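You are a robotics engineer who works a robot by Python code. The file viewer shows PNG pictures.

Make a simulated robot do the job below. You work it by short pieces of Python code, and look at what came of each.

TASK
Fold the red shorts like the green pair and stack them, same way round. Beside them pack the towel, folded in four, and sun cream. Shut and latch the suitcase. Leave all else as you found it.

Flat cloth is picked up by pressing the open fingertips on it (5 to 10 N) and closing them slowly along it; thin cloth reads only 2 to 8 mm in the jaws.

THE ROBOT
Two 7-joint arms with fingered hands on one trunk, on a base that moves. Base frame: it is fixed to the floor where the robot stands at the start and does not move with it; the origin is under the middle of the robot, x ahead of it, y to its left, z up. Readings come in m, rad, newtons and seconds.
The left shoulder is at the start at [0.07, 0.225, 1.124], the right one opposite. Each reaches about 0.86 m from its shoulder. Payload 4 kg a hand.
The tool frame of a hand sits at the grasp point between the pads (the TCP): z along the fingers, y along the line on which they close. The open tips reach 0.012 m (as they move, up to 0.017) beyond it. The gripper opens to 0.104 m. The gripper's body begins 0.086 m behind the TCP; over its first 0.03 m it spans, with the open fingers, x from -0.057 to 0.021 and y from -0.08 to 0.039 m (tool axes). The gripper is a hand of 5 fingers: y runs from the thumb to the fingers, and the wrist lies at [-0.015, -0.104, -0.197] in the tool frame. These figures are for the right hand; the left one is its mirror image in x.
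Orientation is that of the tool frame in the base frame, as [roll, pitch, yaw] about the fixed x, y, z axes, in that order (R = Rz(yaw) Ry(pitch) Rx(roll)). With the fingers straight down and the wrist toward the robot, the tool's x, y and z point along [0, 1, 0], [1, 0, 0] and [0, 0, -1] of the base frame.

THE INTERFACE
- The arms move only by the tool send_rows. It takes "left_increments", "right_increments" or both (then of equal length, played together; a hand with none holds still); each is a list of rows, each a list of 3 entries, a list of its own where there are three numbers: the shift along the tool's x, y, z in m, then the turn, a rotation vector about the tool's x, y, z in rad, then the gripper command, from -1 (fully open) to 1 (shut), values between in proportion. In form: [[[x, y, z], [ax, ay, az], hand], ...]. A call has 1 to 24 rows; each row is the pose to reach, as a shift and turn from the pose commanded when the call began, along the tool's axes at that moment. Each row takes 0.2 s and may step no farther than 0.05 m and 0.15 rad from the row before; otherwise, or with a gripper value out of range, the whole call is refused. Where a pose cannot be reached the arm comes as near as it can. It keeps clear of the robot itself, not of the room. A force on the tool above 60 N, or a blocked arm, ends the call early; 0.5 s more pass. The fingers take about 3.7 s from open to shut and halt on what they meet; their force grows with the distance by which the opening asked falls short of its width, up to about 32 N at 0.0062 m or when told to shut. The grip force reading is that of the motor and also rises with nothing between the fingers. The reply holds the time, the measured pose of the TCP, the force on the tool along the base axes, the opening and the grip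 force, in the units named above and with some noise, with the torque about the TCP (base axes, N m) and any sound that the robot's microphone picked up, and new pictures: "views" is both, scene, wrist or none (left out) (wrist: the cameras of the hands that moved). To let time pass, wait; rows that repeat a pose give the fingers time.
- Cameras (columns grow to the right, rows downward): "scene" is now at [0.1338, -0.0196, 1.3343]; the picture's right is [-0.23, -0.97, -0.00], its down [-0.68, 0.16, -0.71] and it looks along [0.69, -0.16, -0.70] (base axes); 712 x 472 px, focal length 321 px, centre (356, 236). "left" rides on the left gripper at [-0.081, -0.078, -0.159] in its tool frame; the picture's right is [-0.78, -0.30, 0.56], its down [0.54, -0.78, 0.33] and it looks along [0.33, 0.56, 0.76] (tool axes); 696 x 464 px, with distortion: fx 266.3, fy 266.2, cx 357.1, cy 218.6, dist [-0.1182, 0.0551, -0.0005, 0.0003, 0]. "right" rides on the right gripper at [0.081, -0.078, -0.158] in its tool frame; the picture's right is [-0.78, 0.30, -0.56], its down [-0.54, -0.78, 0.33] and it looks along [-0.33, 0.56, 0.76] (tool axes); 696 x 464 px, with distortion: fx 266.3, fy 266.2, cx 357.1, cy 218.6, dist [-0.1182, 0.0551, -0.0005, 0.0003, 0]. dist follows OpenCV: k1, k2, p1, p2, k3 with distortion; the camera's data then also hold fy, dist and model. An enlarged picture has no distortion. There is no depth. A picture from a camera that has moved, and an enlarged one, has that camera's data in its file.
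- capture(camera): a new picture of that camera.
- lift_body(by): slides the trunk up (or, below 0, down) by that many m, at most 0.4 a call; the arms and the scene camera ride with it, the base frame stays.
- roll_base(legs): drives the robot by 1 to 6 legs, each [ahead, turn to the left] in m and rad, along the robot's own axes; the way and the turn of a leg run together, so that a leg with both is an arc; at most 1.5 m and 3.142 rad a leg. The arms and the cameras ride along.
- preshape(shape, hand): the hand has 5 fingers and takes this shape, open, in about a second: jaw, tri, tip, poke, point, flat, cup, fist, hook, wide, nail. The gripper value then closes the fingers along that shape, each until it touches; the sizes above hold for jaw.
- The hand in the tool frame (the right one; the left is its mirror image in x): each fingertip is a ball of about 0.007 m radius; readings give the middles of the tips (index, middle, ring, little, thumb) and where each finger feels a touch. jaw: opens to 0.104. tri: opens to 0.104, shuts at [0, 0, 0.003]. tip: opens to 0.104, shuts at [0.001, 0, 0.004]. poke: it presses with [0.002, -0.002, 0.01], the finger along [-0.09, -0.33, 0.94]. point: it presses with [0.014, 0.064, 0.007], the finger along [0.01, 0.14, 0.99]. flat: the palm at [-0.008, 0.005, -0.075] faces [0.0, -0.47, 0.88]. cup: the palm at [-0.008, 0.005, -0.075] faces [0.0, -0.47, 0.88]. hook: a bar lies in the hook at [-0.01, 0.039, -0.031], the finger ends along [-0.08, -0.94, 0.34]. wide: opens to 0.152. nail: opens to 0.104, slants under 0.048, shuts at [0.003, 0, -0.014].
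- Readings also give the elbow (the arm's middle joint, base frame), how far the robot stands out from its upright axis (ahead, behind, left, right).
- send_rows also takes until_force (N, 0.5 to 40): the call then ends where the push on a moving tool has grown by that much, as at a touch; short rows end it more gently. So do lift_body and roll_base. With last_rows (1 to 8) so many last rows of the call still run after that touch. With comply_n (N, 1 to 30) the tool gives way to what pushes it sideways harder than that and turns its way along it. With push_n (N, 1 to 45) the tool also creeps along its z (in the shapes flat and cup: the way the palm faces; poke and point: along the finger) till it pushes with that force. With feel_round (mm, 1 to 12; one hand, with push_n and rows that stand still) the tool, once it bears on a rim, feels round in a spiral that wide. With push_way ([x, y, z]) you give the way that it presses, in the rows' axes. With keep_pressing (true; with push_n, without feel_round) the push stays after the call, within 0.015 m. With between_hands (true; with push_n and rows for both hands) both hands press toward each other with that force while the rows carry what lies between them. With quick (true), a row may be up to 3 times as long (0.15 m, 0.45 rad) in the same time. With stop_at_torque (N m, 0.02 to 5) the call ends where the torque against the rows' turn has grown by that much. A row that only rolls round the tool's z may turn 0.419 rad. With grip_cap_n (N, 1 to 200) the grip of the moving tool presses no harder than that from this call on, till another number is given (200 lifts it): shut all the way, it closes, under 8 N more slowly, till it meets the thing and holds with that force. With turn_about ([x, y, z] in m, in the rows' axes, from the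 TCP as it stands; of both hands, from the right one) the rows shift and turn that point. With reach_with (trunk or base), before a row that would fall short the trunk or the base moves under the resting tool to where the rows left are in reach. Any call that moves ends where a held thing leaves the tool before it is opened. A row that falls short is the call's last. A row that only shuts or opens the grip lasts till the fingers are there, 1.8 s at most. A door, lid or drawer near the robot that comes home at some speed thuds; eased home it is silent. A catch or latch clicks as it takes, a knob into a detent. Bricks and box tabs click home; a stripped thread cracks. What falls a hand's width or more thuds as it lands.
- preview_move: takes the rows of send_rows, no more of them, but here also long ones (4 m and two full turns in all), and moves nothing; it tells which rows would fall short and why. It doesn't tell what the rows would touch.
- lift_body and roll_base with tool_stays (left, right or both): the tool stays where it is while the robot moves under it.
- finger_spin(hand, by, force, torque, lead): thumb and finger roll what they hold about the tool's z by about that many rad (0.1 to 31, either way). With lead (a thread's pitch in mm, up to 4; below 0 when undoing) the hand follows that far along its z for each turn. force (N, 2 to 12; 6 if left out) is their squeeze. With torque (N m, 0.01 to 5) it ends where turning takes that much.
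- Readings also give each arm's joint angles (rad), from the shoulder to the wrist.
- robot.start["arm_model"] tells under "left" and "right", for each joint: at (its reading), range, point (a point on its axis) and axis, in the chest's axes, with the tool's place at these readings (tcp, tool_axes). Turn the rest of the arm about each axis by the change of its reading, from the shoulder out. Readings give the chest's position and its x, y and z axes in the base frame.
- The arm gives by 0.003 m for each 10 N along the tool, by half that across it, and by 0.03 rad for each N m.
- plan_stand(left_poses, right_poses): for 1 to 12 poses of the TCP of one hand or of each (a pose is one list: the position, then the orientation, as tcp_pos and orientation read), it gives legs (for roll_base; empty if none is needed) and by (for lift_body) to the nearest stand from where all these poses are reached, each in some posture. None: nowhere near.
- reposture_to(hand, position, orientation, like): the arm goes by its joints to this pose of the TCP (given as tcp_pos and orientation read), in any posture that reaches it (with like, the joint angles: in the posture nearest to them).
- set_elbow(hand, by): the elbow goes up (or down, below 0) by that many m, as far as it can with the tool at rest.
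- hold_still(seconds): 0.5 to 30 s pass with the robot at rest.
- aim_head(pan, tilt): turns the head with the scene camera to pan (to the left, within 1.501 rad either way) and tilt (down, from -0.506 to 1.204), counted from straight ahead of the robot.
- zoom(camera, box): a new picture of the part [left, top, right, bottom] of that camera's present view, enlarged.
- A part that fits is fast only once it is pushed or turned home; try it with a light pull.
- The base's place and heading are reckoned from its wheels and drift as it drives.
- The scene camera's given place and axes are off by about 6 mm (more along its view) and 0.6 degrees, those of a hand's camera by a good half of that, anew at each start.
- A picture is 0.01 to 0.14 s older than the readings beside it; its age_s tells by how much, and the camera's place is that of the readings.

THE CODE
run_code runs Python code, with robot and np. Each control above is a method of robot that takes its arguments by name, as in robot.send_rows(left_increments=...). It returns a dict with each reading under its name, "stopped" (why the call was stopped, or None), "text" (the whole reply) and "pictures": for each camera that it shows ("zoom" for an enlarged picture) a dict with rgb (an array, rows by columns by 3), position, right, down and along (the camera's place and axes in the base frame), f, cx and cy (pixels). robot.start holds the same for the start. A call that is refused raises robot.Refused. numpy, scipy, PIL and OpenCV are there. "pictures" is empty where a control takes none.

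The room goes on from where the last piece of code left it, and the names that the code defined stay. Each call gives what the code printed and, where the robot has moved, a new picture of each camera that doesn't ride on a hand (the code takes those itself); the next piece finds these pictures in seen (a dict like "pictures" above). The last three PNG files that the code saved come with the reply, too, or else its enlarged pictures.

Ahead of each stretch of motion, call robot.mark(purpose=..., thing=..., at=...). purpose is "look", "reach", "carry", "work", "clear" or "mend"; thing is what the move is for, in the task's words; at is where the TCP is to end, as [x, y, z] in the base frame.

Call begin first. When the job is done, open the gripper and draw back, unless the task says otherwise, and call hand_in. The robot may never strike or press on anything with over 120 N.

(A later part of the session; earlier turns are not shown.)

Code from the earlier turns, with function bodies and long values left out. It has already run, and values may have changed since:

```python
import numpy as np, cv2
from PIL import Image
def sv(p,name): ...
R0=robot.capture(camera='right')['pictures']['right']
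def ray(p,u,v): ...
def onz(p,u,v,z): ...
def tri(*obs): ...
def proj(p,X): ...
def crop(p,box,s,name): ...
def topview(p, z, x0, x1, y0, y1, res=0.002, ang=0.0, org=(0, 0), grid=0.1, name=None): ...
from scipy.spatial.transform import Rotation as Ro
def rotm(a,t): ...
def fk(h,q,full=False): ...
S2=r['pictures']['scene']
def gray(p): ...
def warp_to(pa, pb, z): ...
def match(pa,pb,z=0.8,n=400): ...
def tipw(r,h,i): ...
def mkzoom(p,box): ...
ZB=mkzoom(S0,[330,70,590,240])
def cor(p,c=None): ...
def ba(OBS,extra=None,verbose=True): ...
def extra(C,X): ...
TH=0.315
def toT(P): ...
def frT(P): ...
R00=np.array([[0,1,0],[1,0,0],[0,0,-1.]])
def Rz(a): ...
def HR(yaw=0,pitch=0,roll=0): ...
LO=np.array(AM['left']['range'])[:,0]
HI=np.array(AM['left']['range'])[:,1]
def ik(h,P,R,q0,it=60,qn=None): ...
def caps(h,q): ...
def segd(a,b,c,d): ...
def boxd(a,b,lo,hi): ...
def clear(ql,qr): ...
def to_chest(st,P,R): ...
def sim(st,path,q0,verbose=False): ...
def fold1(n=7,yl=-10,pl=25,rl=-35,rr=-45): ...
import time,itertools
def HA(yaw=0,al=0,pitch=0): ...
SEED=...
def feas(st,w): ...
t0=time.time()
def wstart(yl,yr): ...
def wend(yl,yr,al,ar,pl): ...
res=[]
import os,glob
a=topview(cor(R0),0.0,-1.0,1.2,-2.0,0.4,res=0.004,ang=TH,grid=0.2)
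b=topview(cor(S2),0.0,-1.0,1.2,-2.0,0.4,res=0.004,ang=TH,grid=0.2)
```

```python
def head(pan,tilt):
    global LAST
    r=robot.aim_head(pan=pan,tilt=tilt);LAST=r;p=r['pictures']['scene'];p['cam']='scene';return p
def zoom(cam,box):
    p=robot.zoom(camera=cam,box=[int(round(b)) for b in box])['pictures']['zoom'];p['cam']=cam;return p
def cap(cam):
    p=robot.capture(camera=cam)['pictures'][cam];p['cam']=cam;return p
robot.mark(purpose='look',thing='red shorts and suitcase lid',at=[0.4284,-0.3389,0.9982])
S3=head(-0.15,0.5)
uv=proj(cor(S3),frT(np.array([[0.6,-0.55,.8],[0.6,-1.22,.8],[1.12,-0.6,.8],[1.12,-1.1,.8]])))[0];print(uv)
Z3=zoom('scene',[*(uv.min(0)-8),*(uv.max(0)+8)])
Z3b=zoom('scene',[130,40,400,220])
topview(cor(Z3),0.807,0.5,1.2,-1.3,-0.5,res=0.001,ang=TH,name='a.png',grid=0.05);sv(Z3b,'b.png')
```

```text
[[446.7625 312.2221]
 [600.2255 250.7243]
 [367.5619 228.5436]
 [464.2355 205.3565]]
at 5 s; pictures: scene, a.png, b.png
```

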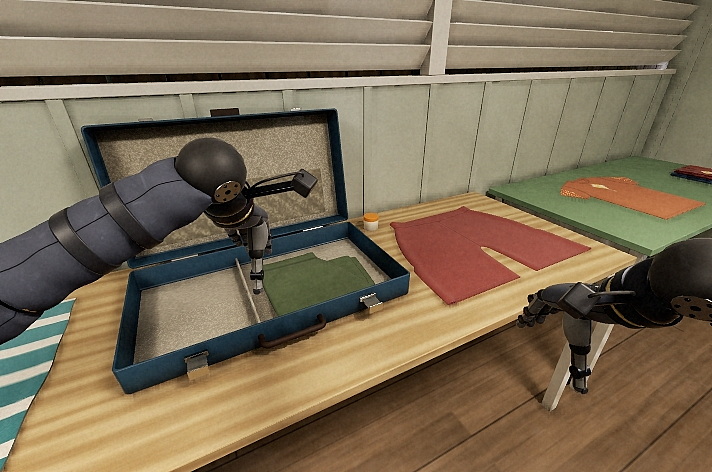

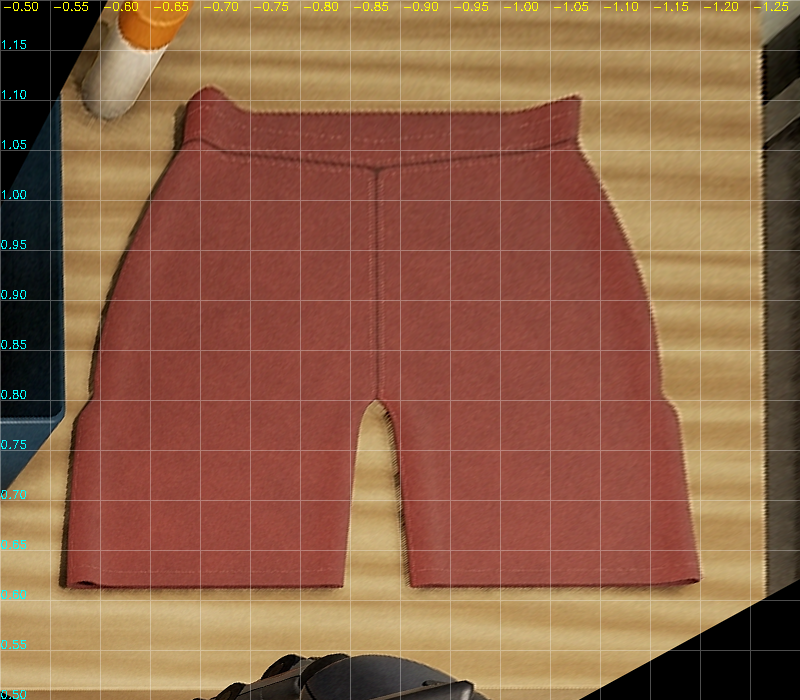

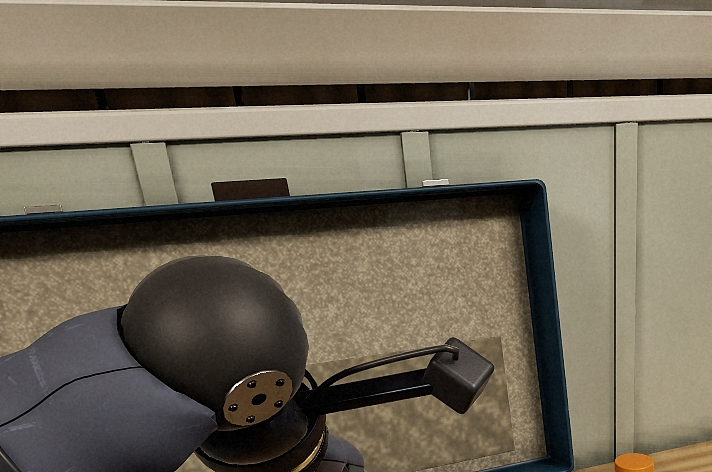

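```python
OFF=np.zeros(3)
def toT(P):
    return (np.array(P,float)-OFF)@Rz(TH)
def frT(P):
    return np.array(P,float)@Rz(TH).T+OFF
def upd(r):
    global LAST
    LAST=r
    for c,p in r['pictures'].items(): p['cam']=c
    return r
def pose(h,r=None):
    r=r or LAST;return toT(r[h+'_tcp_pos']),Rz(-TH)@Ro.from_euler('xyz',r[h+'_orientation']).as_matrix()
def stand(r=None):
    r=r or LAST;x,y,a=r['robot x, y, heading'];p=toT([x,y,0]);return (p[0],p[1],np.degrees(a-TH),r['chest position'][2])
def show(r=None,hs=('left','right')):
    r=r or LAST;print('t',r['clock'],'stopped',r['stopped'],'stand',np.round(stand(r),3))
    for h in hs:
        P,R=pose(h,r);print(' ',h,P,'z',np.round(R[:,2],2),'y',np.round(R[:,1],2),'F',np.round(np.array(r[h+'_ft_force'])@Rz(TH),1),'w',r[h+'_gripper_width'],'g',r[h+'_grip_force'],'q',np.round(r[h+'_joint angles'],2),'elb',np.round(toT(r[h+'_elbow']),2))
    std=('clock','left_','right_','trunk t','robot x','stands','chest','head p')
    for l in r['text'].split('\n'):
        if not l.startswith(std) or 'touch' in l or 'feel' in l: print('  |',l)
def tv(p,z,u0,u1,v0,v1,res=0.001,grid=0.05,name=None): return topview(cor(p),z,u0,u1,v0,v1,res=res,ang=TH,org=OFF[:2],grid=grid,name=name)
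def mark(purpose,thing,at): robot.mark(purpose=purpose,thing=thing,at=[float(x) for x in frT(at)])
st=stand();print(st)
d=np.array([0.29,-0.72])-st[:2];a=np.degrees(np.arctan2(d[1],d[0]))
legs=[[0,np.radians(a-st[2])],[float(np.hypot(*d)),0],[0,np.radians(-20-a)]];print(legs)
mark('reach','red shorts',[1.04,-0.71,0.86])
r=upd(robot.roll_base(legs=legs));show();S4=r['pictures']['scene'];print(r['stands out'])
```

```text
(np.float64(-0.0027712135737885187), np.float64(-0.0017263763577071672), np.float64(-18.162762105647097), 1.1238)
[[0, np.float64(-0.8667519998788557)], [0.7756493936809975, 0], [0, np.float64(0.8346861494799898)]]
t 13.6 stopped None stand [  0.309  -0.724 -17.189   1.124]
  left [ 0.9221 -0.8314  1.0659] z [ 0. -0. -1.] y [ 0.95 -0.3   0.  ] F [-0.3  0.9 -0.3] w 0.1035 g 0.1 q [ 1.63  0.44 -1.22  1.57  1.04 -1.64  1.02] elb [ 0.77 -0.5   1.15]
  right [ 0.6186 -1.1739  0.998 ] z [-0.  0. -1.] y [ 0.96 -0.3  -0.  ] F [-0.4 -0.9 -0.4] w 0.1037 g 0.2 q [ 0.47  1.45 -0.14  2.32 -1.87  1.43 -2.37] elb [ 0.25 -1.28  1.1 ]
[0.69, 0.27, 0.42, 0.62]
at 14 s; pictures: scene
```

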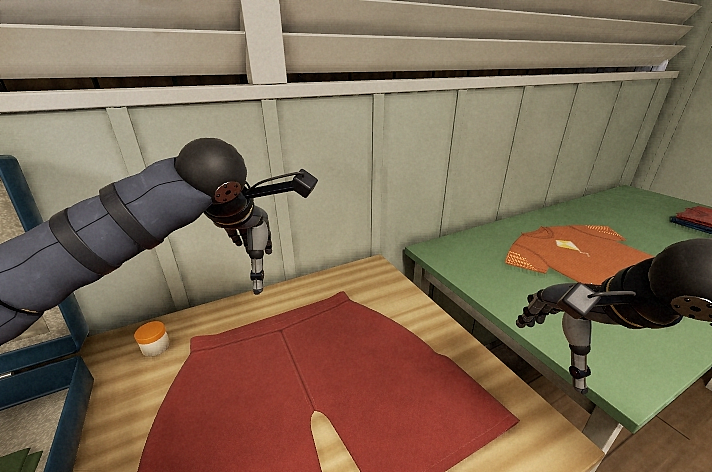

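```python
mark('look','red shorts',pose('left')[0])
S5=head(0.3,0.98)
L5=cap('left');R5=cap('right')
a=tv(S5,0.807,0.48,1.2,-1.3,-0.45,name='a.png')
b=tv(L5,0.807,0.48,1.2,-1.3,-0.45,res=0.0015);c=tv(R5,0.807,0.48,1.2,-1.3,-0.45,res=0.0015)
Image.fromarray(np.hstack([b,c])).save('b.png')
Image.fromarray(np.hstack([L5['rgb'],R5['rgb']])).save('c.png')
```

```text
at 15 s; pictures: scene, a.png, b.png, c.png
```

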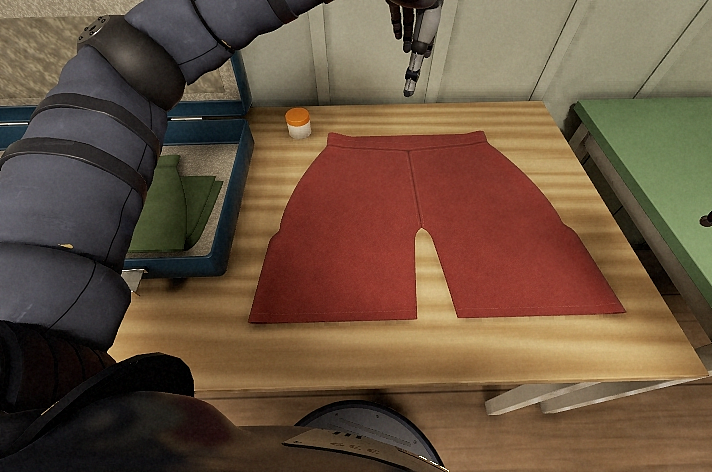

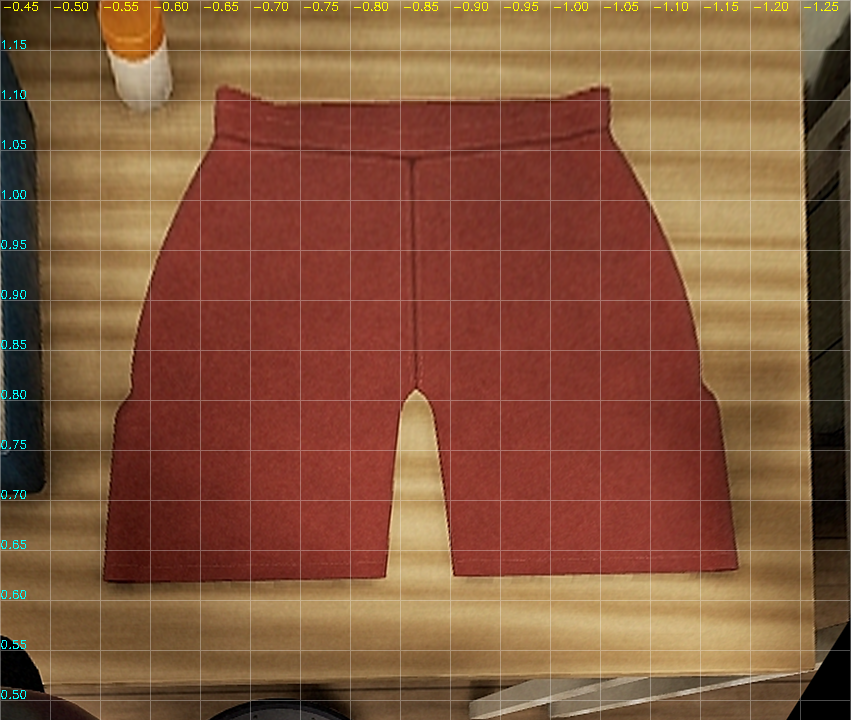

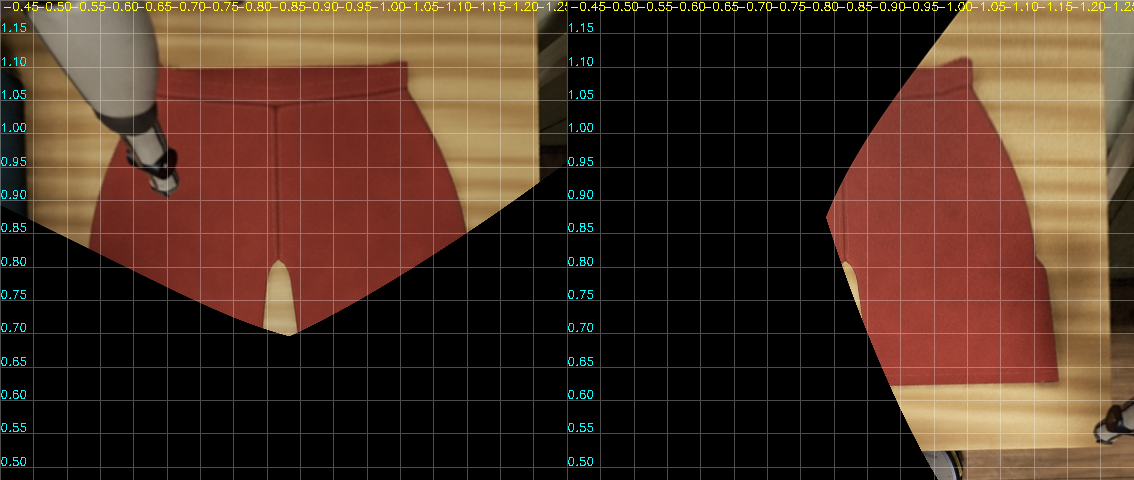

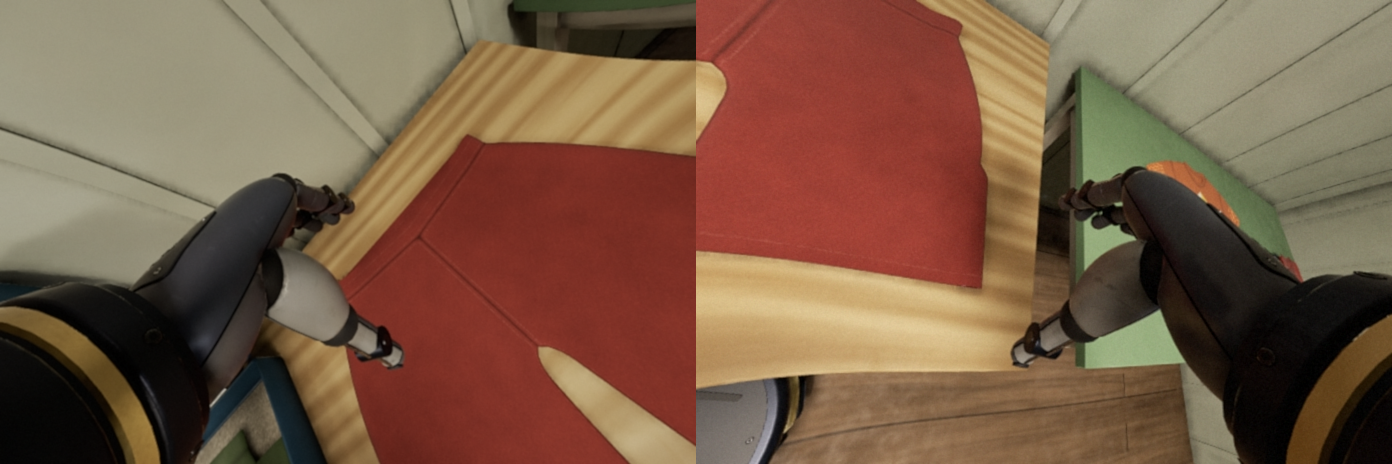

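```python
def reframe(p_now,p_true,dth):
    global TH,OFF
    W=frT([p_now[0],p_now[1],0]);TH=TH+dth;OFF=W-Rz(TH)@np.array([p_true[0],p_true[1],0])
reframe((0.81,-0.866),(0.80,-0.876),0.018)
print(stand())
def px(p,u,v,z): return toT(onz(cor(p),u,v,z))
for n,q in dict(hemL=(249,323),hemLi=(417,319),hemRi=(458,317),hemR=(626,312),notchL=(280,231),notchR=(565,224),wL=(328,146),wR=(487,142),wLt=(328,133),wRt=(484,131),crotch=(422,227),seam=(409,151),wtop=(408,135)).items(): print(n,px(S5,*q,0.807))
print('jar top',px(S5,297.5,114,0.856),tri((cor(S5),297.5,114),(cor(S4),149.5,330)))
def rows_of(h,poses,grips,ref=None):
    P0,R0_=ref if ref is not None else pose(h)
    return [[[float(x) for x in R0_.T@(np.array(P)-P0)],[float(x) for x in Ro.from_matrix(R0_.T@R).as_rotvec()],float(g)] for (P,R),g in zip(poses,grips)]
def prev(L=None,Rr=None):
    kw={}
    if L: kw['left_increments']=rows_of('left',L,[-1]*len(L))
    if Rr: kw['right_increments']=rows_of('right',Rr,[-1]*len(Rr))
    try: print(robot.preview_move(**kw)['text'])
    except robot.Refused as e: print('REF',e)
QC=lambda:{h:np.array(LAST[h+'_joint angles']) for h in('left','right')}
s0=stand()
for dz in (0,0.08):
  for yr in (0,15,30):
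    st=(s0[0],s0[1],s0[2],s0[3]+dz)
    w={'left':([1.035,-0.70,0.815],HA(0)),'right':([0.668,-0.59,0.815],HA(yr))}
    b=feas(st,w);print(dz,yr,b and np.round(b[1],3))
    o=np.array([0,0,-dz])
    prev([(np.array([1.035,-0.70,0.9])+o,HA(0)),(np.array([1.035,-0.70,0.815])+o,HA(0))],[(np.array([0.668,-0.59,0.9])+o,HA(yr)),(np.array([0.668,-0.59,0.815])+o,HA(yr))])
```

```text
(np.float64(0.3019643496279737), np.float64(-0.7249670888960914), np.float64(-18.27735366467326), 1.1238)
hemL [ 0.6136 -0.5626  0.807 ]
hemLi [ 0.6127 -0.8425  0.807 ]
hemRi [ 0.6143 -0.9114  0.807 ]
hemR [ 0.6151 -1.1946  0.807 ]
notchL [ 0.8009 -0.5935  0.807 ]
notchR [ 0.8006 -1.1651  0.807 ]
wL [ 1.0537 -0.683   0.807 ]
wR [ 1.0548 -1.0733  0.807 ]
wLt [ 1.1034 -0.6818  0.807 ]
wRt [ 1.0971 -1.0766  0.807 ]
crotch [ 0.802  -0.8777  0.807 ]
seam [ 1.0287 -0.8784  0.807 ]
wtop [ 1.0883 -0.883   0.807 ]
jar top [ 1.1142 -0.6115  0.856 ] (array([ 1.2368, -0.2265,  0.8656]), [0.00027771427345003625, 0.0002777142734501773])
0 0 [0.114 0.034 0.015 0.04 ]
right hand would fall short: row 1, 2 (row 1: joint 4 at its end (1 is at the shoulder); short by 0.475 m and 0.244 rad; no clear posture reaches the last pose from here; it does with the base -0.1 m ahead and 0.0 to the left; it does with the tool turned by [0.122, 0.244, 0.0] rad about the base axes; with reach_with the robot looks for a place from which the rows are in reach)
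left fingertips at the last pose, as now bent (base frame): [[1.259, -0.316, 0.812], [1.255, -0.299, 0.811], [1.25, -0.283, 0.815], [1.242, -0.27, 0.834], [1.147, -0.348, 0.813]]
right fingertips at the last pose, as now bent (base frame): [[0.872, -0.32, 0.812], [0.879, -0.336, 0.811], [0.884, -0.352, 0.815], [0.887, -0.367, 0.834], [0.764, -0.365, 0.813]]
0 15 [0.114 0.113 0.048 0.049]
right hand would fall short: row 1 (row 1: joint 4 at its end (1 is at the shoulder); short by 0.472 m and 0.454 rad; another posture of the arm reaches the last pose; with reach_with the robot looks for a place from which the rows are in reach)
left fingertips at the last pose, as now bent (base frame): [[1.259, -0.316, 0.812], [1.255, -0.299, 0.811], [1.25, -0.283, 0.815], [1.242, -0.27, 0.834], [1.147, -0.348, 0.813]]
right fingertips at the last pose, as now bent (base frame): [[0.864, -0.308, 0.812], [0.874, -0.321, 0.811], [0.884, -0.335, 0.815], [0.891, -0.349, 0.834], [0.771, -0.378, 0.813]]
0 30 [0.114 0.186 0.057 0.069]
right hand would fall short: row 1 (row 1: joint 4 at its end (1 is at the shoulder); short by 0.464 m and 0.646 rad; another posture of the arm reaches the last pose; with reach_with the robot looks for a place from which the rows are in reach)
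left fingertips at the last pose, as now bent (base frame): [[1.259, -0.316, 0.812], [1.255, -0.299, 0.811], [1.25, -0.283, 0.815], [1.242, -0.27, 0.834], [1.147, -0.348, 0.813]]
right fingertips at the last pose, as now bent (base frame): [[0.853, -0.297, 0.812], [0.866, -0.308, 0.811], [0.879, -0.319, 0.815], [0.889, -0.33, 0.834], [0.781, -0.39, 0.813]]
0.08 0 [0.092 0.073 0.066 0.04 ]
right hand would fall short: row 1, 2 (row 1: joint 4 at its end (1 is at the shoulder); short by 0.502 m and 0.262 rad; no clear posture reaches the last pose from here; it does with the base -0.1 m ahead and 0.0 to the left; it does with the tool turned by [0.122, 0.244, 0.0] rad about the base axes; with reach_with the robot looks for a place from which the rows are in reach)
left fingertips at the last pose, as now bent (base frame): [[1.259, -0.316, 0.732], [1.255, -0.299, 0.731], [1.25, -0.283, 0.735], [1.242, -0.27, 0.754], [1.147, -0.348, 0.733]]
right fingertips at the last pose, as now bent (base frame): [[0.872, -0.321, 0.732], [0.879, -0.336, 0.731], [0.884, -0.352, 0.735], [0.887, -0.367, 0.754], [0.764, -0.365, 0.733]]
0.08 15 [0.092 0.15  0.076 0.049]
right hand would fall short: row 1 (row 1: joint 4 at its end (1 is at the shoulder); short by 0.498 m and 0.471 rad; another posture of the arm reaches the last pose; with reach_with the robot looks for a place from which the rows are in reach)
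left fingertips at the last pose, as now bent (base frame): [[1.259, -0.316, 0.732], [1.255, -0.299, 0.731], [1.25, -0.283, 0.735], [1.242, -0.27, 0.754], [1.147, -0.348, 0.733]]
right fingertips at the last pose, as now bent (base frame): [[0.864, -0.308, 0.732], [0.874, -0.321, 0.731], [0.884, -0.335, 0.735], [0.891, -0.349, 0.754], [0.771, -0.378, 0.733]]
0.08 30 [0.092 0.217 0.09  0.069]
right hand would fall short: row 1 (row 1: joint 4 at its end (1 is at the shoulder); short by 0.49 m and 0.663 rad; another posture of the arm reaches the last pose; with reach_with the robot looks for a place from which the rows are in reach)
left fingertips at the last pose, as now bent (base frame): [[1.259, -0.316, 0.732], [1.255, -0.299, 0.731], [1.25, -0.283, 0.735], [1.242, -0.27, 0.754], [1.147, -0.348, 0.733]]
right fingertips at the last pose, as now bent (base frame): [[0.853, -0.297, 0.732], [0.866, -0.308, 0.731], [0.879, -0.319, 0.735], [0.889, -0.33, 0.754], [0.781, -0.39, 0.733]]
at 15 s; pictures: scene
```

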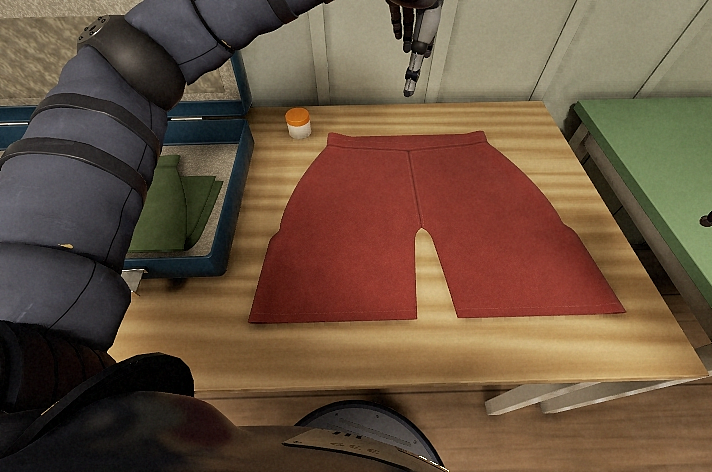

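```python
from scipy.interpolate import CubicSpline
from scipy.spatial.transform import Slerp, RotationSpline
def curve(wps,n=200):
    Ps=np.array([w[0] for w in wps],float);Rs=Ro.from_matrix(np.array([w[1] for w in wps]))
    d=np.maximum(np.linalg.norm(np.diff(Ps,axis=0),axis=1)/0.045,(Rs[1:]*Rs[:-1].inv()).magnitude()/0.135)+1e-3
    t=np.r_[0,np.cumsum(d)];t/=t[-1]
    from scipy.interpolate import PchipInterpolator as PC
    f=PC(t,Ps);sl=Slerp(t,Rs)
    return lambda s:(f(np.clip(s,0,1)),sl(np.clip(s,0,1)).as_matrix())
def maxstep(ps):
    return max(np.linalg.norm(a[0]-b[0]) for a,b in zip(ps,ps[1:])),max(Ro.from_matrix(a[1].T@b[1]).magnitude() for a,b in zip(ps,ps[1:]))
def plan(W,step=0.045,rstep=0.135,ease=0.5,nmin=1):
    C={h:curve([pose(h)]+list(W[h])) for h in W}
    for n in range(nmin,200):
        x=np.linspace(0,1,n+1);s=(1-ease)*x+ease*(3*x*x-2*x**3)
        ps={h:[C[h](k) for k in s] for h in W}
        if all(maxstep(p)[0]<=step and maxstep(p)[1]<=rstep for p in ps.values()): break
    return {h:p[1:] for h,p in ps.items()}
def sub(ps,m=12):
    n=len(ps);return [ps[i] for i in np.unique(np.round(np.linspace(0,n-1,min(m,n))).astype(int))]
A=np.array
for yr in (15,25):
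  for dz in (0,0.08):
    o=A([0,0,-dz])
    print(yr,dz)
    prev([(A([0.98,-0.76,0.95])+o,HA(-8)),(A([1.03,-0.70,0.87])+o,HA(0))]+[(A([1.035,-0.70,0.815])+o,HA(0))]*3,
     [(A([0.74,-1.0,0.96])+o,HA(-5)),(A([0.74,-0.8,0.92])+o,HA(10)),(A([0.69,-0.66,0.88])+o,HA(yr)),(A([0.668,-0.592,0.86])+o,HA(yr)),(A([0.668,-0.592,0.815])+o,HA(yr))])
```

```text
15 0
every row is in reach
left fingertips at the last pose, as now bent (base frame): [[1.259, -0.316, 0.812], [1.255, -0.299, 0.811], [1.25, -0.283, 0.815], [1.242, -0.27, 0.834], [1.147, -0.348, 0.813]]
right fingertips at the last pose, as now bent (base frame): [[0.865, -0.31, 0.812], [0.875, -0.323, 0.811], [0.885, -0.337, 0.815], [0.891, -0.351, 0.834], [0.771, -0.38, 0.813]]
15 0.08
every row is in reach
left fingertips at the last pose, as now bent (base frame): [[1.259, -0.316, 0.732], [1.255, -0.299, 0.731], [1.25, -0.283, 0.735], [1.242, -0.27, 0.754], [1.147, -0.348, 0.733]]
right fingertips at the last pose, as now bent (base frame): [[0.865, -0.31, 0.732], [0.875, -0.323, 0.731], [0.885, -0.337, 0.735], [0.891, -0.351, 0.754], [0.771, -0.38, 0.733]]
25 0
every row is in reach
left fingertips at the last pose, as now bent (base frame): [[1.259, -0.316, 0.812], [1.255, -0.299, 0.811], [1.25, -0.283, 0.815], [1.242, -0.27, 0.834], [1.147, -0.348, 0.813]]
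right fingertips at the last pose, as now bent (base frame): [[0.857, -0.302, 0.812], [0.87, -0.314, 0.811], [0.882, -0.326, 0.815], [0.891, -0.338, 0.834], [0.778, -0.388, 0.813]]
25 0.08
every row is in reach
left fingertips at the last pose, as now bent (base frame): [[1.259, -0.316, 0.732], [1.255, -0.299, 0.731], [1.25, -0.283, 0.735], [1.242, -0.27, 0.754], [1.147, -0.348, 0.733]]
right fingertips at the last pose, as now bent (base frame): [[0.857, -0.302, 0.732], [0.87, -0.314, 0.731], [0.882, -0.326, 0.735], [0.891, -0.338, 0.754], [0.778, -0.388, 0.733]]
at 15 s; pictures: scene
```

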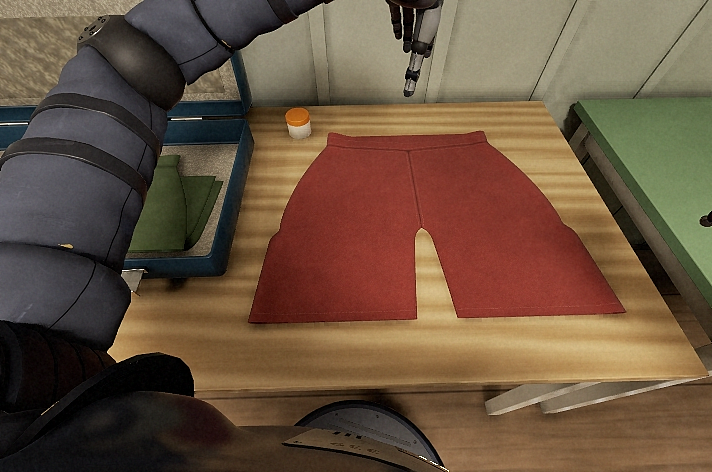

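```python
VC=-0.878
def foldpath(ts,al=25,pl=20,yl=-15,ar=45,yr=15,yre=15):
    L=[];Rr=[]
    for t in ts:
        a=np.pi*t;s=(1-np.cos(a))/2
        L.append((A([1.035,VC+0.178*np.cos(a),0.817+0.008*s+0.125*np.sin(a)]),HA(yl*s,al*s,pl*s)))
        Rr.append((A([0.668,VC+0.286*np.cos(a),0.817+0.008*s+0.17*np.sin(a)]),HA(yr+(yre-yr)*s,ar*s)))
    return L,Rr
aL=[(A([0.98,-0.76,0.95]),HA(-8)),(A([1.03,-0.70,0.87]),HA(0))]+[(A([1.035,-0.70,0.815]),HA(0))]*3
aR=[(A([0.74,-1.0,0.96]),HA(-5)),(A([0.74,-0.8,0.92]),HA(10)),(A([0.69,-0.66,0.88]),HA(15)),(A([0.668,-0.592,0.86]),HA(15)),(A([0.668,-0.592,0.815]),HA(15))]
ts=np.linspace(0,1,11)[1:]
for kw in (dict(),dict(al=0,pl=30,yl=-25)):
    L,Rr=foldpath(ts,**kw);print(kw);prev(aL+L,aR+Rr)
# own model with a turn
q=QC()
for l,r_ in zip(aL,aR): _,q=sim(s0,[{'left':l,'right':r_}],q,True)
L,Rr=foldpath(ts)
for k,(l,r_) in enumerate(zip(L,Rr)):
    _,q=sim((s0[0],s0[1],s0[2]-(0 if k<4 else 22),s0[3]),[{'left':l,'right':r_}],q,True)
```

```text
{}
left hand would fall short: row 12, 13, 14, 15 (row 12: the arm is stretched; short by 0.003 m and 0.0 rad; no clear posture reaches the last pose from here; it does with the base 0.2 m ahead and 0.0 to the left; with reach_with the robot looks for a place from which the rows are in reach)
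right hand would fall short: row 13, 14, 15 (row 13: joint 7 at its end (1 is at the shoulder); short by 0.039 m and 0.052 rad; another posture of the arm reaches the last pose; with reach_with the robot looks for a place from which the rows are in reach)
left fingertips at the last pose, as now bent (base frame): [[1.377, -0.672, 0.832], [1.377, -0.656, 0.838], [1.377, -0.643, 0.849], [1.369, -0.637, 0.871], [1.262, -0.662, 0.811]]
right fingertips at the last pose, as now bent (base frame): [[1.054, -0.854, 0.838], [1.062, -0.862, 0.826], [1.071, -0.874, 0.817], [1.081, -0.896, 0.82], [0.957, -0.915, 0.813]]
{'al': 0, 'pl': 30, 'yl': -25}
right hand would fall short: row 13, 14, 15 (row 13: joint 7 at its end (1 is at the shoulder); short by 0.039 m and 0.052 rad; another posture of the arm reaches the last pose; with reach_with the robot looks for a place from which the rows are in reach)
left fingertips at the last pose, as now bent (base frame): [[1.37, -0.677, 0.851], [1.373, -0.66, 0.851], [1.374, -0.643, 0.855], [1.363, -0.627, 0.87], [1.269, -0.66, 0.794]]
right fingertips at the last pose, as now bent (base frame): [[1.054, -0.854, 0.838], [1.062, -0.862, 0.826], [1.071, -0.874, 0.817], [1.081, -0.896, 0.82], [0.957, -0.915, 0.813]]
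0 [0.    0.483 0.272 0.177 0.21 ] [ 1.44  0.63 -1.32  1.56  0.9  -1.44  1.07] [ 1.04  0.65 -0.83  2.14 -2.3   1.73 -2.29]
0 [0.    0.513 0.315 0.152 0.165] [ 1.33  0.69 -1.36  1.41  0.81 -1.27  1.1 ] [ 1.15  0.23 -1.2   2.06 -2.43  1.69 -2.11]
0 [0.    0.527 0.295 0.034 0.089] [ 1.25  0.66 -1.39  1.34  0.75 -1.17  1.13] [ 1.2  -0.11 -1.48  1.94 -2.52  1.67 -1.85]
0 [ 0.     0.527  0.096 -0.01   0.049] [ 1.25  0.66 -1.39  1.34  0.75 -1.17  1.13] [ 1.24 -0.31 -1.61  1.79 -2.51  1.63 -1.7 ]
0 [0.    0.527 0.102 0.027 0.049] [ 1.25  0.66 -1.39  1.34  0.75 -1.17  1.13] [ 1.24 -0.3  -1.74  1.75 -2.54  1.53 -1.63]
0 [ 0.     0.521  0.141 -0.004  0.054] [ 1.32  0.65 -1.38  1.37  0.79 -1.24  1.11] [ 1.37 -0.26 -1.64  1.85 -2.42  1.56 -1.61]
0 [0.    0.523 0.29  0.009 0.067] [ 1.39  0.59 -1.39  1.36  0.79 -1.32  1.1 ] [ 1.47 -0.11 -1.55  2.02 -2.31  1.55 -1.59]
0 [0.    0.534 0.314 0.072 0.08 ] [ 1.45  0.48 -1.41  1.3   0.77 -1.37  1.08] [ 1.53  0.14 -1.47  2.2  -2.22  1.46 -1.61]
0 [0.    0.553 0.171 0.139 0.092] [ 1.5   0.33 -1.44  1.18  0.74 -1.39  1.05] [ 1.52  0.5  -1.38  2.34 -2.12  1.29 -1.75]
0 [0.    0.492 0.461 0.16  0.126] [ 1.5   0.81 -1.47  1.52  0.71 -1.54  1.17] [ 1.49  0.4  -1.37  2.05 -1.82  0.96 -2.27]
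0 [0.    0.522 0.328 0.162 0.197] [ 1.52  0.64 -1.52  1.36  0.67 -1.52  1.14] [ 1.39  0.62 -1.32  1.94 -1.51  0.87 -2.67]
0 [0.006 0.554 0.02  0.166 0.241] [ 1.51  0.48 -1.56  1.18  0.63 -1.47  1.1 ] [ 0.95  0.56 -0.78  1.75 -1.5   1.21 -2.98]
0 [0.08  0.582 0.02  0.164 0.208] [ 1.47  0.33 -1.6   0.99  0.59 -1.39  1.07] [ 0.79  0.43 -0.48  1.5  -1.55  1.43 -2.98]
0 [0.145 0.605 0.02  0.162 0.196] [ 1.42  0.21 -1.62  0.8   0.56 -1.3   1.05] [ 0.76  0.37 -0.39  1.26 -1.55  1.5  -2.98]
0 [0.199 0.618 0.02  0.161 0.189] [ 1.36  0.14 -1.63  0.66  0.53 -1.21  1.06] [ 0.76  0.34 -0.39  1.06 -1.55  1.49 -2.98]
at 15 s; pictures: scene
```

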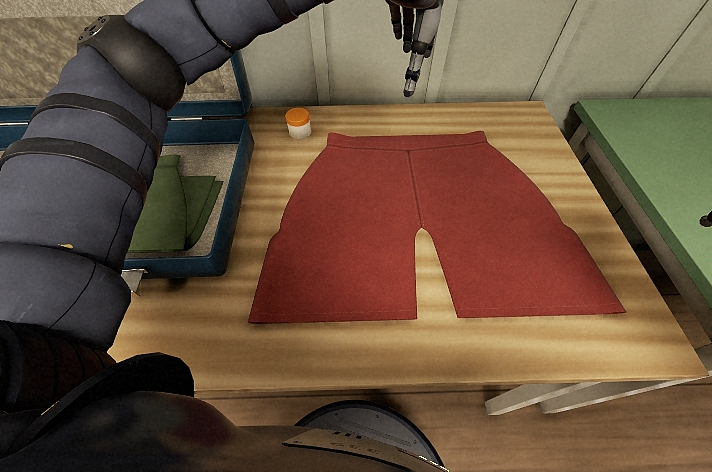

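```python
def from_chest(st,p): return Rz(np.radians(st[2]))@p+A([st[0],st[1],st[3]])
tgt=(A([0.73,-0.98,0.97]),HA(0))
qr0=QC()['right']
qe,e=ik('right',*to_chest(s0,*tgt),A([0.9,0.7,-0.8,2.1,0.85,-1.6,0.85]));print(qe,e)
for t in np.linspace(0,1,11):
    q=qr0+(qe-qr0)*t;C_=caps('right',q);p,Rt=fk('right',q)
    line=pose('right')[0]*(1-t)+tgt[0]*t
    print(round(t,1),from_chest(s0,p),from_chest(s0,C_[-1][0]),round(np.linalg.norm(from_chest(s0,p)-line),3),np.round(clear(QC()['left'],q),3))
q={'left':QC()['left'],'right':qe}
for l,r_ in zip(aL,aR): _,q=sim(s0,[{'left':l,'right':r_}],q,True)
L,Rr=foldpath(ts)
for k,(l,r_) in enumerate(zip(L,Rr)):
    _,q=sim((s0[0],s0[1],s0[2]-(0 if k<4 else 22),s0[3]),[{'left':l,'right':r_}],q,True)
```

```text
[ 1.1016  0.6558 -0.8709  2.1774  0.9167 -1.7115  0.8553] 5.0050930592078674e-05
0.0 [ 0.6022 -1.1802  0.9982] [ 0.5533 -1.0787  1.1631] 0.001 [0.264 0.21 ]
0.1 [ 0.6418 -1.0695  1.0297] [ 0.5676 -1.0784  1.2148] 0.101 [0.246 0.221]
0.2 [ 0.661  -0.993   1.1096] [ 0.583  -1.1121  1.2496] 0.191 [0.169 0.227]
0.3 [ 0.6738 -0.9736  1.2043] [ 0.6068 -1.1573  1.2447] 0.262 [0.113 0.224]
0.4 [ 0.6961 -1.0053  1.2746] [ 0.6359 -1.1809  1.2009] 0.306 [0.107 0.227]
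0.5 [ 0.7342 -1.0583  1.2942] [ 0.6585 -1.1625  1.1416] 0.318 [0.123 0.224]
0.6 [ 0.78   -1.0977  1.2593] [ 0.6647 -1.1072  1.0966] 0.298 [0.126 0.221]
0.7 [ 0.8151 -1.1019  1.1859] [ 0.6562 -1.0381  1.0832] 0.249 [0.121 0.216]
0.8 [ 0.8214 -1.0712  1.0991] [ 0.6453 -0.9771  1.0979] 0.178 [0.12  0.212]
0.9 [ 0.7911 -1.0229  1.0221] [ 0.6437 -0.9321  1.1217] 0.092 [0.128 0.207]
1.0 [ 0.73 -0.98  0.97] [ 0.652 -0.899  1.135] 0.0 [0.127 0.196]
0 [0.    0.483 0.338 0.177 0.211] [ 1.44  0.63 -1.32  1.56  0.9  -1.44  1.07] [ 1.12  0.7  -0.93  2.14  0.89 -1.67  0.91]
0 [0.    0.513 0.341 0.152 0.165] [ 1.33  0.69 -1.36  1.41  0.81 -1.27  1.1 ] [ 1.18  0.24 -1.23  2.06  0.73 -1.67  1.06]
0 [0.    0.527 0.293 0.034 0.089] [ 1.25  0.66 -1.39  1.34  0.75 -1.17  1.13] [ 1.17 -0.11 -1.46  1.94  0.61 -1.69  1.27]
0 [ 0.     0.527  0.097 -0.01   0.049] [ 1.25  0.66 -1.39  1.34  0.75 -1.17  1.13] [ 1.17 -0.3  -1.57  1.79  0.57 -1.67  1.38]
0 [0.    0.527 0.117 0.027 0.049] [ 1.25  0.66 -1.39  1.34  0.75 -1.17  1.13] [ 1.12 -0.28 -1.67  1.75  0.51 -1.59  1.41]
0 [ 0.     0.521  0.146 -0.004  0.054] [ 1.32  0.65 -1.38  1.37  0.79 -1.24  1.11] [ 1.22 -0.26 -1.57  1.85  0.62 -1.66  1.42]
0 [0.    0.523 0.281 0.009 0.067] [ 1.39  0.59 -1.39  1.36  0.79 -1.32  1.1 ] [ 1.32 -0.12 -1.47  2.02  0.73 -1.66  1.44]
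0 [0.    0.534 0.315 0.072 0.08 ] [ 1.45  0.48 -1.41  1.3   0.77 -1.37  1.08] [ 1.38  0.12 -1.36  2.2   0.85 -1.59  1.42]
0 [0.    0.553 0.172 0.139 0.092] [ 1.5   0.33 -1.44  1.18  0.74 -1.39  1.05] [ 1.36  0.46 -1.23  2.34  0.99 -1.42  1.31]
0 [0.    0.492 0.461 0.16  0.126] [ 1.5   0.81 -1.47  1.52  0.71 -1.54  1.17] [ 1.34  0.36 -1.22  2.05  1.27 -1.11  0.82]
0 [0.    0.522 0.482 0.162 0.197] [ 1.52  0.64 -1.52  1.36  0.67 -1.52  1.14] [ 1.25  0.57 -1.14  1.94  1.55 -1.    0.47]
0 [0.    0.554 0.537 0.166 0.261] [ 1.51  0.48 -1.56  1.18  0.63 -1.47  1.1 ] [ 1.14  0.67 -1.07  1.75  1.81 -1.01  0.11]
0 [0.    0.582 0.618 0.165 0.251] [ 1.47  0.33 -1.6   0.99  0.59 -1.39  1.07] [ 1.05  0.68 -1.01  1.51  1.99 -1.08 -0.19]
0 [0.    0.605 0.614 0.167 0.239] [ 1.42  0.21 -1.62  0.8   0.56 -1.3   1.05] [ 0.99  0.64 -0.98  1.28  2.07 -1.16 -0.4 ]
0 [0.    0.618 0.537 0.171 0.229] [ 1.36  0.14 -1.63  0.66  0.53 -1.21  1.06] [ 0.93  0.58 -0.96  1.11  2.09 -1.2  -0.56]
at 15 s; pictures: none, as the robot has not moved
```

```python
def eul(R): return [float(x) for x in Ro.from_matrix(Rz(TH)@R).as_euler('xyz')]
mark('reach','red shorts',[0.672,-0.592,0.84])
try:
    r=upd(robot.reposture_to(hand='right',position=[float(x) for x in frT(tgt[0])],orientation=eul(tgt[1]),like=[float(x) for x in qe]));show()
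except robot.Refused as e: print('REF',e)
```

```text
t 20.5 stopped None stand [  0.302  -0.725 -18.277   1.124]
  left [ 0.9126 -0.8438  1.066 ] z [ 0. -0. -1.] y [ 0.95 -0.32  0.  ] F [-0.1  0.7 -0.7] w 0.1035 g 0.0 q [ 1.63  0.44 -1.22  1.57  1.04 -1.63  1.02] elb [ 0.77 -0.51  1.15]
  right [ 0.7302 -0.9803  0.9703] z [ 0. -0. -1.] y [1. 0. 0.] F [ 0.1 -1.3 -0.6] w 0.1037 g 0.0 q [ 1.09  0.65 -0.86  2.18  0.91 -1.72  0.85] elb [ 0.47 -1.22  1.01]
at 20 s; pictures: scene
```

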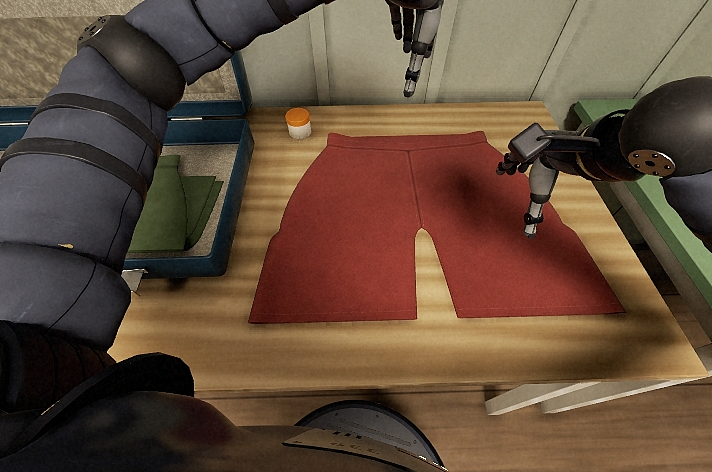

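```python
G={'left':-1.0,'right':-1.0}
def gw(w): return float(np.clip(1-w/0.052,-1,1))
def send(PS,g=None,check=True,ref=None,**kw):
    # PS: {hand:[(P,R),...]}, g: {hand: value or list}
    g=g or {};n=len(next(iter(PS.values())));gs={}
    for h in PS:
        x=g.get(h,G[h]);gs[h]=list(x) if np.ndim(x) else [x]*n
    nc=int(np.ceil(n/24));m=int(np.ceil(n/nc))
    for i in range(0,n,m):
        rows={h+'_increments':rows_of(h,PS[h][i:i+m],gs[h][i:i+m],ref=(ref or {}).get(h) if i==0 else None) for h in PS}
        if check:
            t=robot.preview_move(**rows)['text']
            if 'every row is in reach' not in t: print('PREVIEW:',t);return None
        r=upd(robot.send_rows(**rows,**kw))
        for h in PS: G[h]=gs[h][i:i+m][-1]
        if r['stopped']: print('STOPPED',r['stopped']);break
    return r
def go(W,g=None,step=0.045,rstep=0.135,ease=0.5,nmin=1,**kw):
    return send(plan(W,step,rstep,ease,nmin),g,**kw)
def wrists(name='w.png',hs=('left','right')):
    ps=[cap(h) for h in hs];Image.fromarray(np.hstack([p['rgb'] for p in ps])).save(name);return ps
mark('reach','red shorts',[0.674,-0.594,0.84])
r=go({'left':[(A([0.99,-0.75,0.96]),HA(-8)),(A([1.03,-0.705,0.88]),HA(0)),(A([1.032,-0.703,0.84]),HA(0))],
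      'right':[(A([0.74,-0.8,0.925]),HA(10)),(A([0.69,-0.66,0.875]),HA(16)),(A([0.674,-0.594,0.84]),HA(16))]},g={'left':gw(0.07),'right':gw(0.07)})
show();print(r['left_fingertips'],r['right_fingertips']);L6,R6=wrists()
```

```text
t 23.3 stopped None stand [  0.302  -0.725 -18.277   1.123]
  left [ 1.0323 -0.7018  0.8397] z [-0. -0. -1.] y [ 1. -0. -0.] F [-0.1  0.9  0.2] w 0.0683 g 0.1 q [ 1.26  0.67 -1.34  1.38  0.76 -1.23  1.11] elb [ 0.75 -0.43  1.05]
  right [ 0.6735 -0.5935  0.8405] z [-0. -0. -1.] y [ 0.96  0.27 -0.  ] F [ 0.3 -1.2 -0.3] w 0.0685 g 0.2 q [ 1.1  -0.28 -1.58  1.77  0.52 -1.65  1.33] elb [ 0.6  -0.94  0.98]
  | left joints allow a turn about the tool's z of: [1.745, -1.396]
  | right joints allow a turn about the tool's z of: [0.0, -2.094]
[[-0.0053, 0.042, 0.0041], [0.0112, 0.0422, 0.0046], [0.0269, 0.0432, -0.0001], [0.0431, 0.0452, -0.0128], [0.0001, -0.0426, 0.0022]] [[0.0063, 0.0424, 0.0039], [-0.011, 0.0422, 0.0038], [-0.027, 0.0426, -0.0005], [-0.0419, 0.0419, -0.0135], [0.0001, -0.0429, 0.0036]]
at 23 s; pictures: scene, w.png
```

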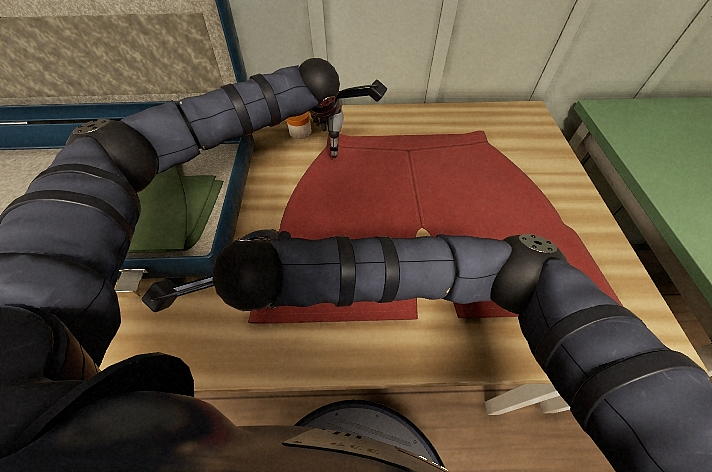

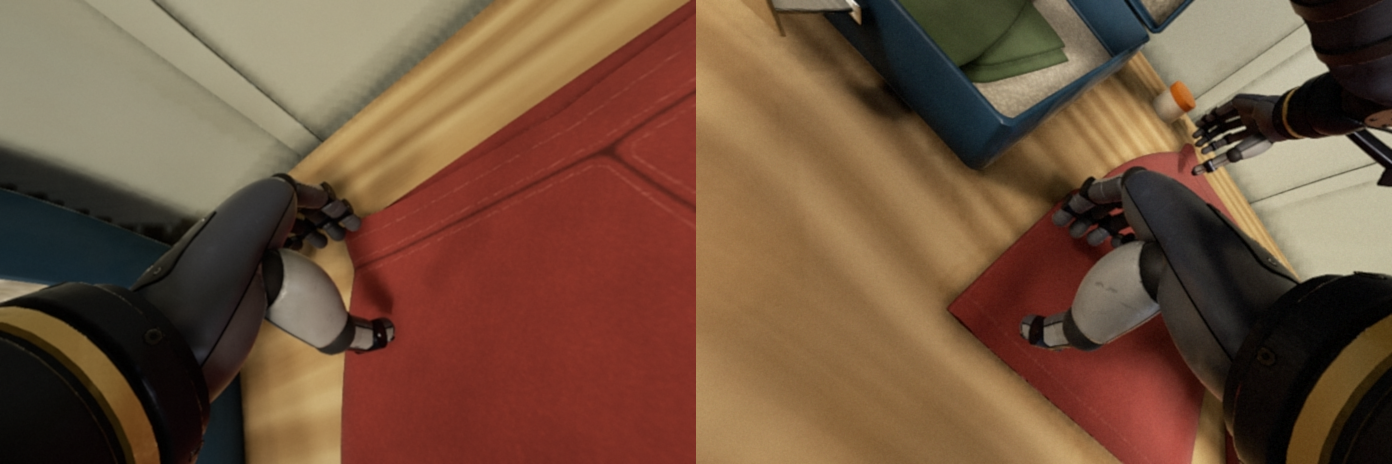

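```python
def tips(h,r=None):
    r=r or LAST;P,R=pose(h,r);return P+A(r[h+'_fingertips'])@R.T
def tvh(p,h,z,c,hw=0.1,res=0.0004,grid=0.02):
    im=tv(p,z,c[0]-hw,c[0]+hw,c[1]-hw,c[1]+hw,res=res,grid=grid)
    for t in tips(h): cv2.circle(im,(int((c[1]+hw-t[1])/res),int((c[0]+hw-t[0])/res)),int(0.007/res),(0,255,0),1)
    return im
Image.fromarray(np.hstack([tvh(L6,'left',0.81,(1.04,-0.70)),tvh(R6,'right',0.808,(0.68,-0.60))])).save('a.png')
print(tips('left'),tips('right'))
```

```text
Traceback (most recent call last):
  File "code26", line 8, in <module>
    Image.fromarray(np.hstack([tvh(L6,'left',0.81,(1.04,-0.70)),tvh(R6,'right',0.808,(0.68,-0.60))])).save('a.png')
                    ~~~~~~~~~^^^^^^^^^^^^^^^^^^^^^^^^^^^^^^^^^^^^^^^^^^^^^^^^^^^^^^^^^^^^^^^^^^^^^^^
ValueError: all the input array dimensions except for the concatenation axis must match exactly, but along dimension 0, the array at index 0 has size 501 and the array at index 1 has size 500
at 23 s; pictures: none, as the robot has not moved
```

```python
def hs(ims,name):
    H=max(i.shape[0] for i in ims);Image.fromarray(np.hstack([np.pad(i,((0,H-i.shape[0]),(0,0),(0,0))) for i in ims])).save(name)
hs([tvh(L6,'left',0.81,(1.04,-0.70)),tvh(R6,'right',0.808,(0.68,-0.60))],'a.png')
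print(tips('left'),tips('right'))
```

```text
[[ 1.0743 -0.7072  0.8356]
 [ 1.0746 -0.6907  0.8351]
 [ 1.0756 -0.675   0.8397]
 [ 1.0776 -0.6588  0.8524]
 [ 0.9897 -0.7017  0.8375]] [[ 0.7126 -0.5758  0.8364]
 [ 0.7171 -0.5925  0.8366]
 [ 0.7219 -0.6078  0.8409]
 [ 0.7254 -0.6223  0.8539]
 [ 0.6323 -0.6052  0.8371]]
at 23 s; pictures: a.png
```

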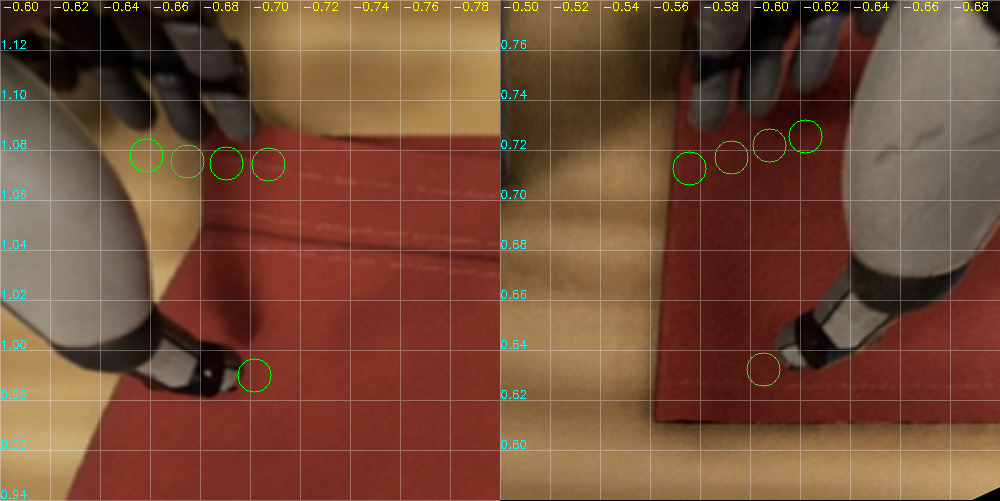

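```python
mark('reach','red shorts',[0.674,-0.594,0.815])
PS={'left':[(A([1.029,-0.703,z]),HA(0)) for z in (0.83,0.823)],'right':[(A([0.673,-0.594,z]),HA(16)) for z in (0.83,0.823)]}
send(PS);show()
def still(hs_,n): return {h:[pose(h)]*n for h in hs_}
r=send(still(('left','right'),6),push_n=7,check=False);show();print(r['text'])
```

```text
t 24.1 stopped None stand [  0.302  -0.725 -18.277   1.123]
  left [ 1.0289 -0.7041  0.8233] z [-0. -0. -1.] y [ 1. -0. -0.] F [1.3 0.5 0.6] w 0.0683 g 0.0 q [ 1.23  0.66 -1.35  1.38  0.73 -1.21  1.13] elb [ 0.74 -0.44  1.04]
  right [ 0.6731 -0.5939  0.823 ] z [-0.    0.01 -1.  ] y [0.96 0.27 0.  ] F [-1.3 -0.9  0.2] w 0.0685 g 0.2 q [ 1.08 -0.27 -1.61  1.76  0.48 -1.61  1.34] elb [ 0.59 -0.95  0.97]
  | left joints allow a turn about the tool's z of: [1.745, -1.396]
  | right joints allow a turn about the tool's z of: [0.0, -2.094]
t 25.5 stopped None stand [  0.302  -0.725 -18.277   1.123]
  left [ 1.0287 -0.7039  0.814 ] z [ 0.01 -0.   -1.  ] y [1.   0.   0.01] F [0.3 0.8 7. ] w 0.0683 g 0.1 q [ 1.22  0.66 -1.35  1.37  0.71 -1.19  1.14] elb [ 0.74 -0.44  1.03]
  right [ 0.6725 -0.5938  0.8131] z [ 0.    0.01 -1.  ] y [0.96 0.27 0.01] F [ 1.  -1.   5.6] w 0.0688 g 0.0 q [ 1.06 -0.26 -1.63  1.76  0.46 -1.59  1.34] elb [ 0.59 -0.95  0.97]
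  | left joints allow a turn about the tool's z of: [1.745, -1.396]
  | right joints allow a turn about the tool's z of: [0.0, -2.094]
clock: 25.5
left_tcp_pos: [1.1983, -0.335, 0.814]
left_orientation: [3.133, 0.002, 1.904]
left_ft_force: [0.0, 0.8, 7.0]
left_mean force: [0.76, 0.71, 2.49]
left_ft_torque: [0.07, -0.05, 0.05]
left_gripper_width: 0.0683
left_grip_force: 0.1
left_shape: jaw
left_fingertips: [[-0.0053, 0.042, 0.0041], [0.0112, 0.0422, 0.0046], [0.0269, 0.0432, -0.0001], [0.0431, 0.0452, -0.0128], [0.0001, -0.0426, 0.0022]]
left_joint angles: [1.216, 0.66, -1.351, 1.374, 0.712, -1.194, 1.143]
left_elbow: [0.841, -0.176, 1.033]
right_tcp_pos: [0.8257, -0.3474, 0.8131]
right_orientation: [3.136, -0.007, 2.182]
right_ft_force: [1.3, -0.6, 5.6]
right_mean force: [-0.05, -1.15, 2.05]
right_ft_torque: [0.25, 0.2, -0.13]
right_gripper_width: 0.0688
right_grip_force: 0.0
right_shape: jaw
right_fingertips: [[0.0063, 0.0424, 0.0039], [-0.011, 0.0422, 0.0038], [-0.027, 0.0426, -0.0005], [-0.0419, 0.0419, -0.0135], [-0.0008, -0.0423, 0.003]]
right_joint angles: [1.061, -0.264, -1.632, 1.756, 0.459, -1.587, 1.34]
right_elbow: [0.863, -0.707, 0.969]
left joints allow a turn about the tool's z of: [1.745, -1.396]
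right joints allow a turn about the tool's z of: [0.0, -2.094]
trunk travel left (down, up): [-0.619, 0.321]
robot x, y, heading: [0.5185, -0.5925, 0.014]
stands out: [0.75, 0.27, 0.49, 0.31]
chest position: [0.5182, -0.5922, 1.1234]
chest axes: [[0.9999, 0.0129, 0.0009], [-0.0129, 0.9999, 0.0004], [-0.0009, -0.0004, 1.0]]
head pan, tilt: [0.302, 0.977]
at 26 s; pictures: scene
```

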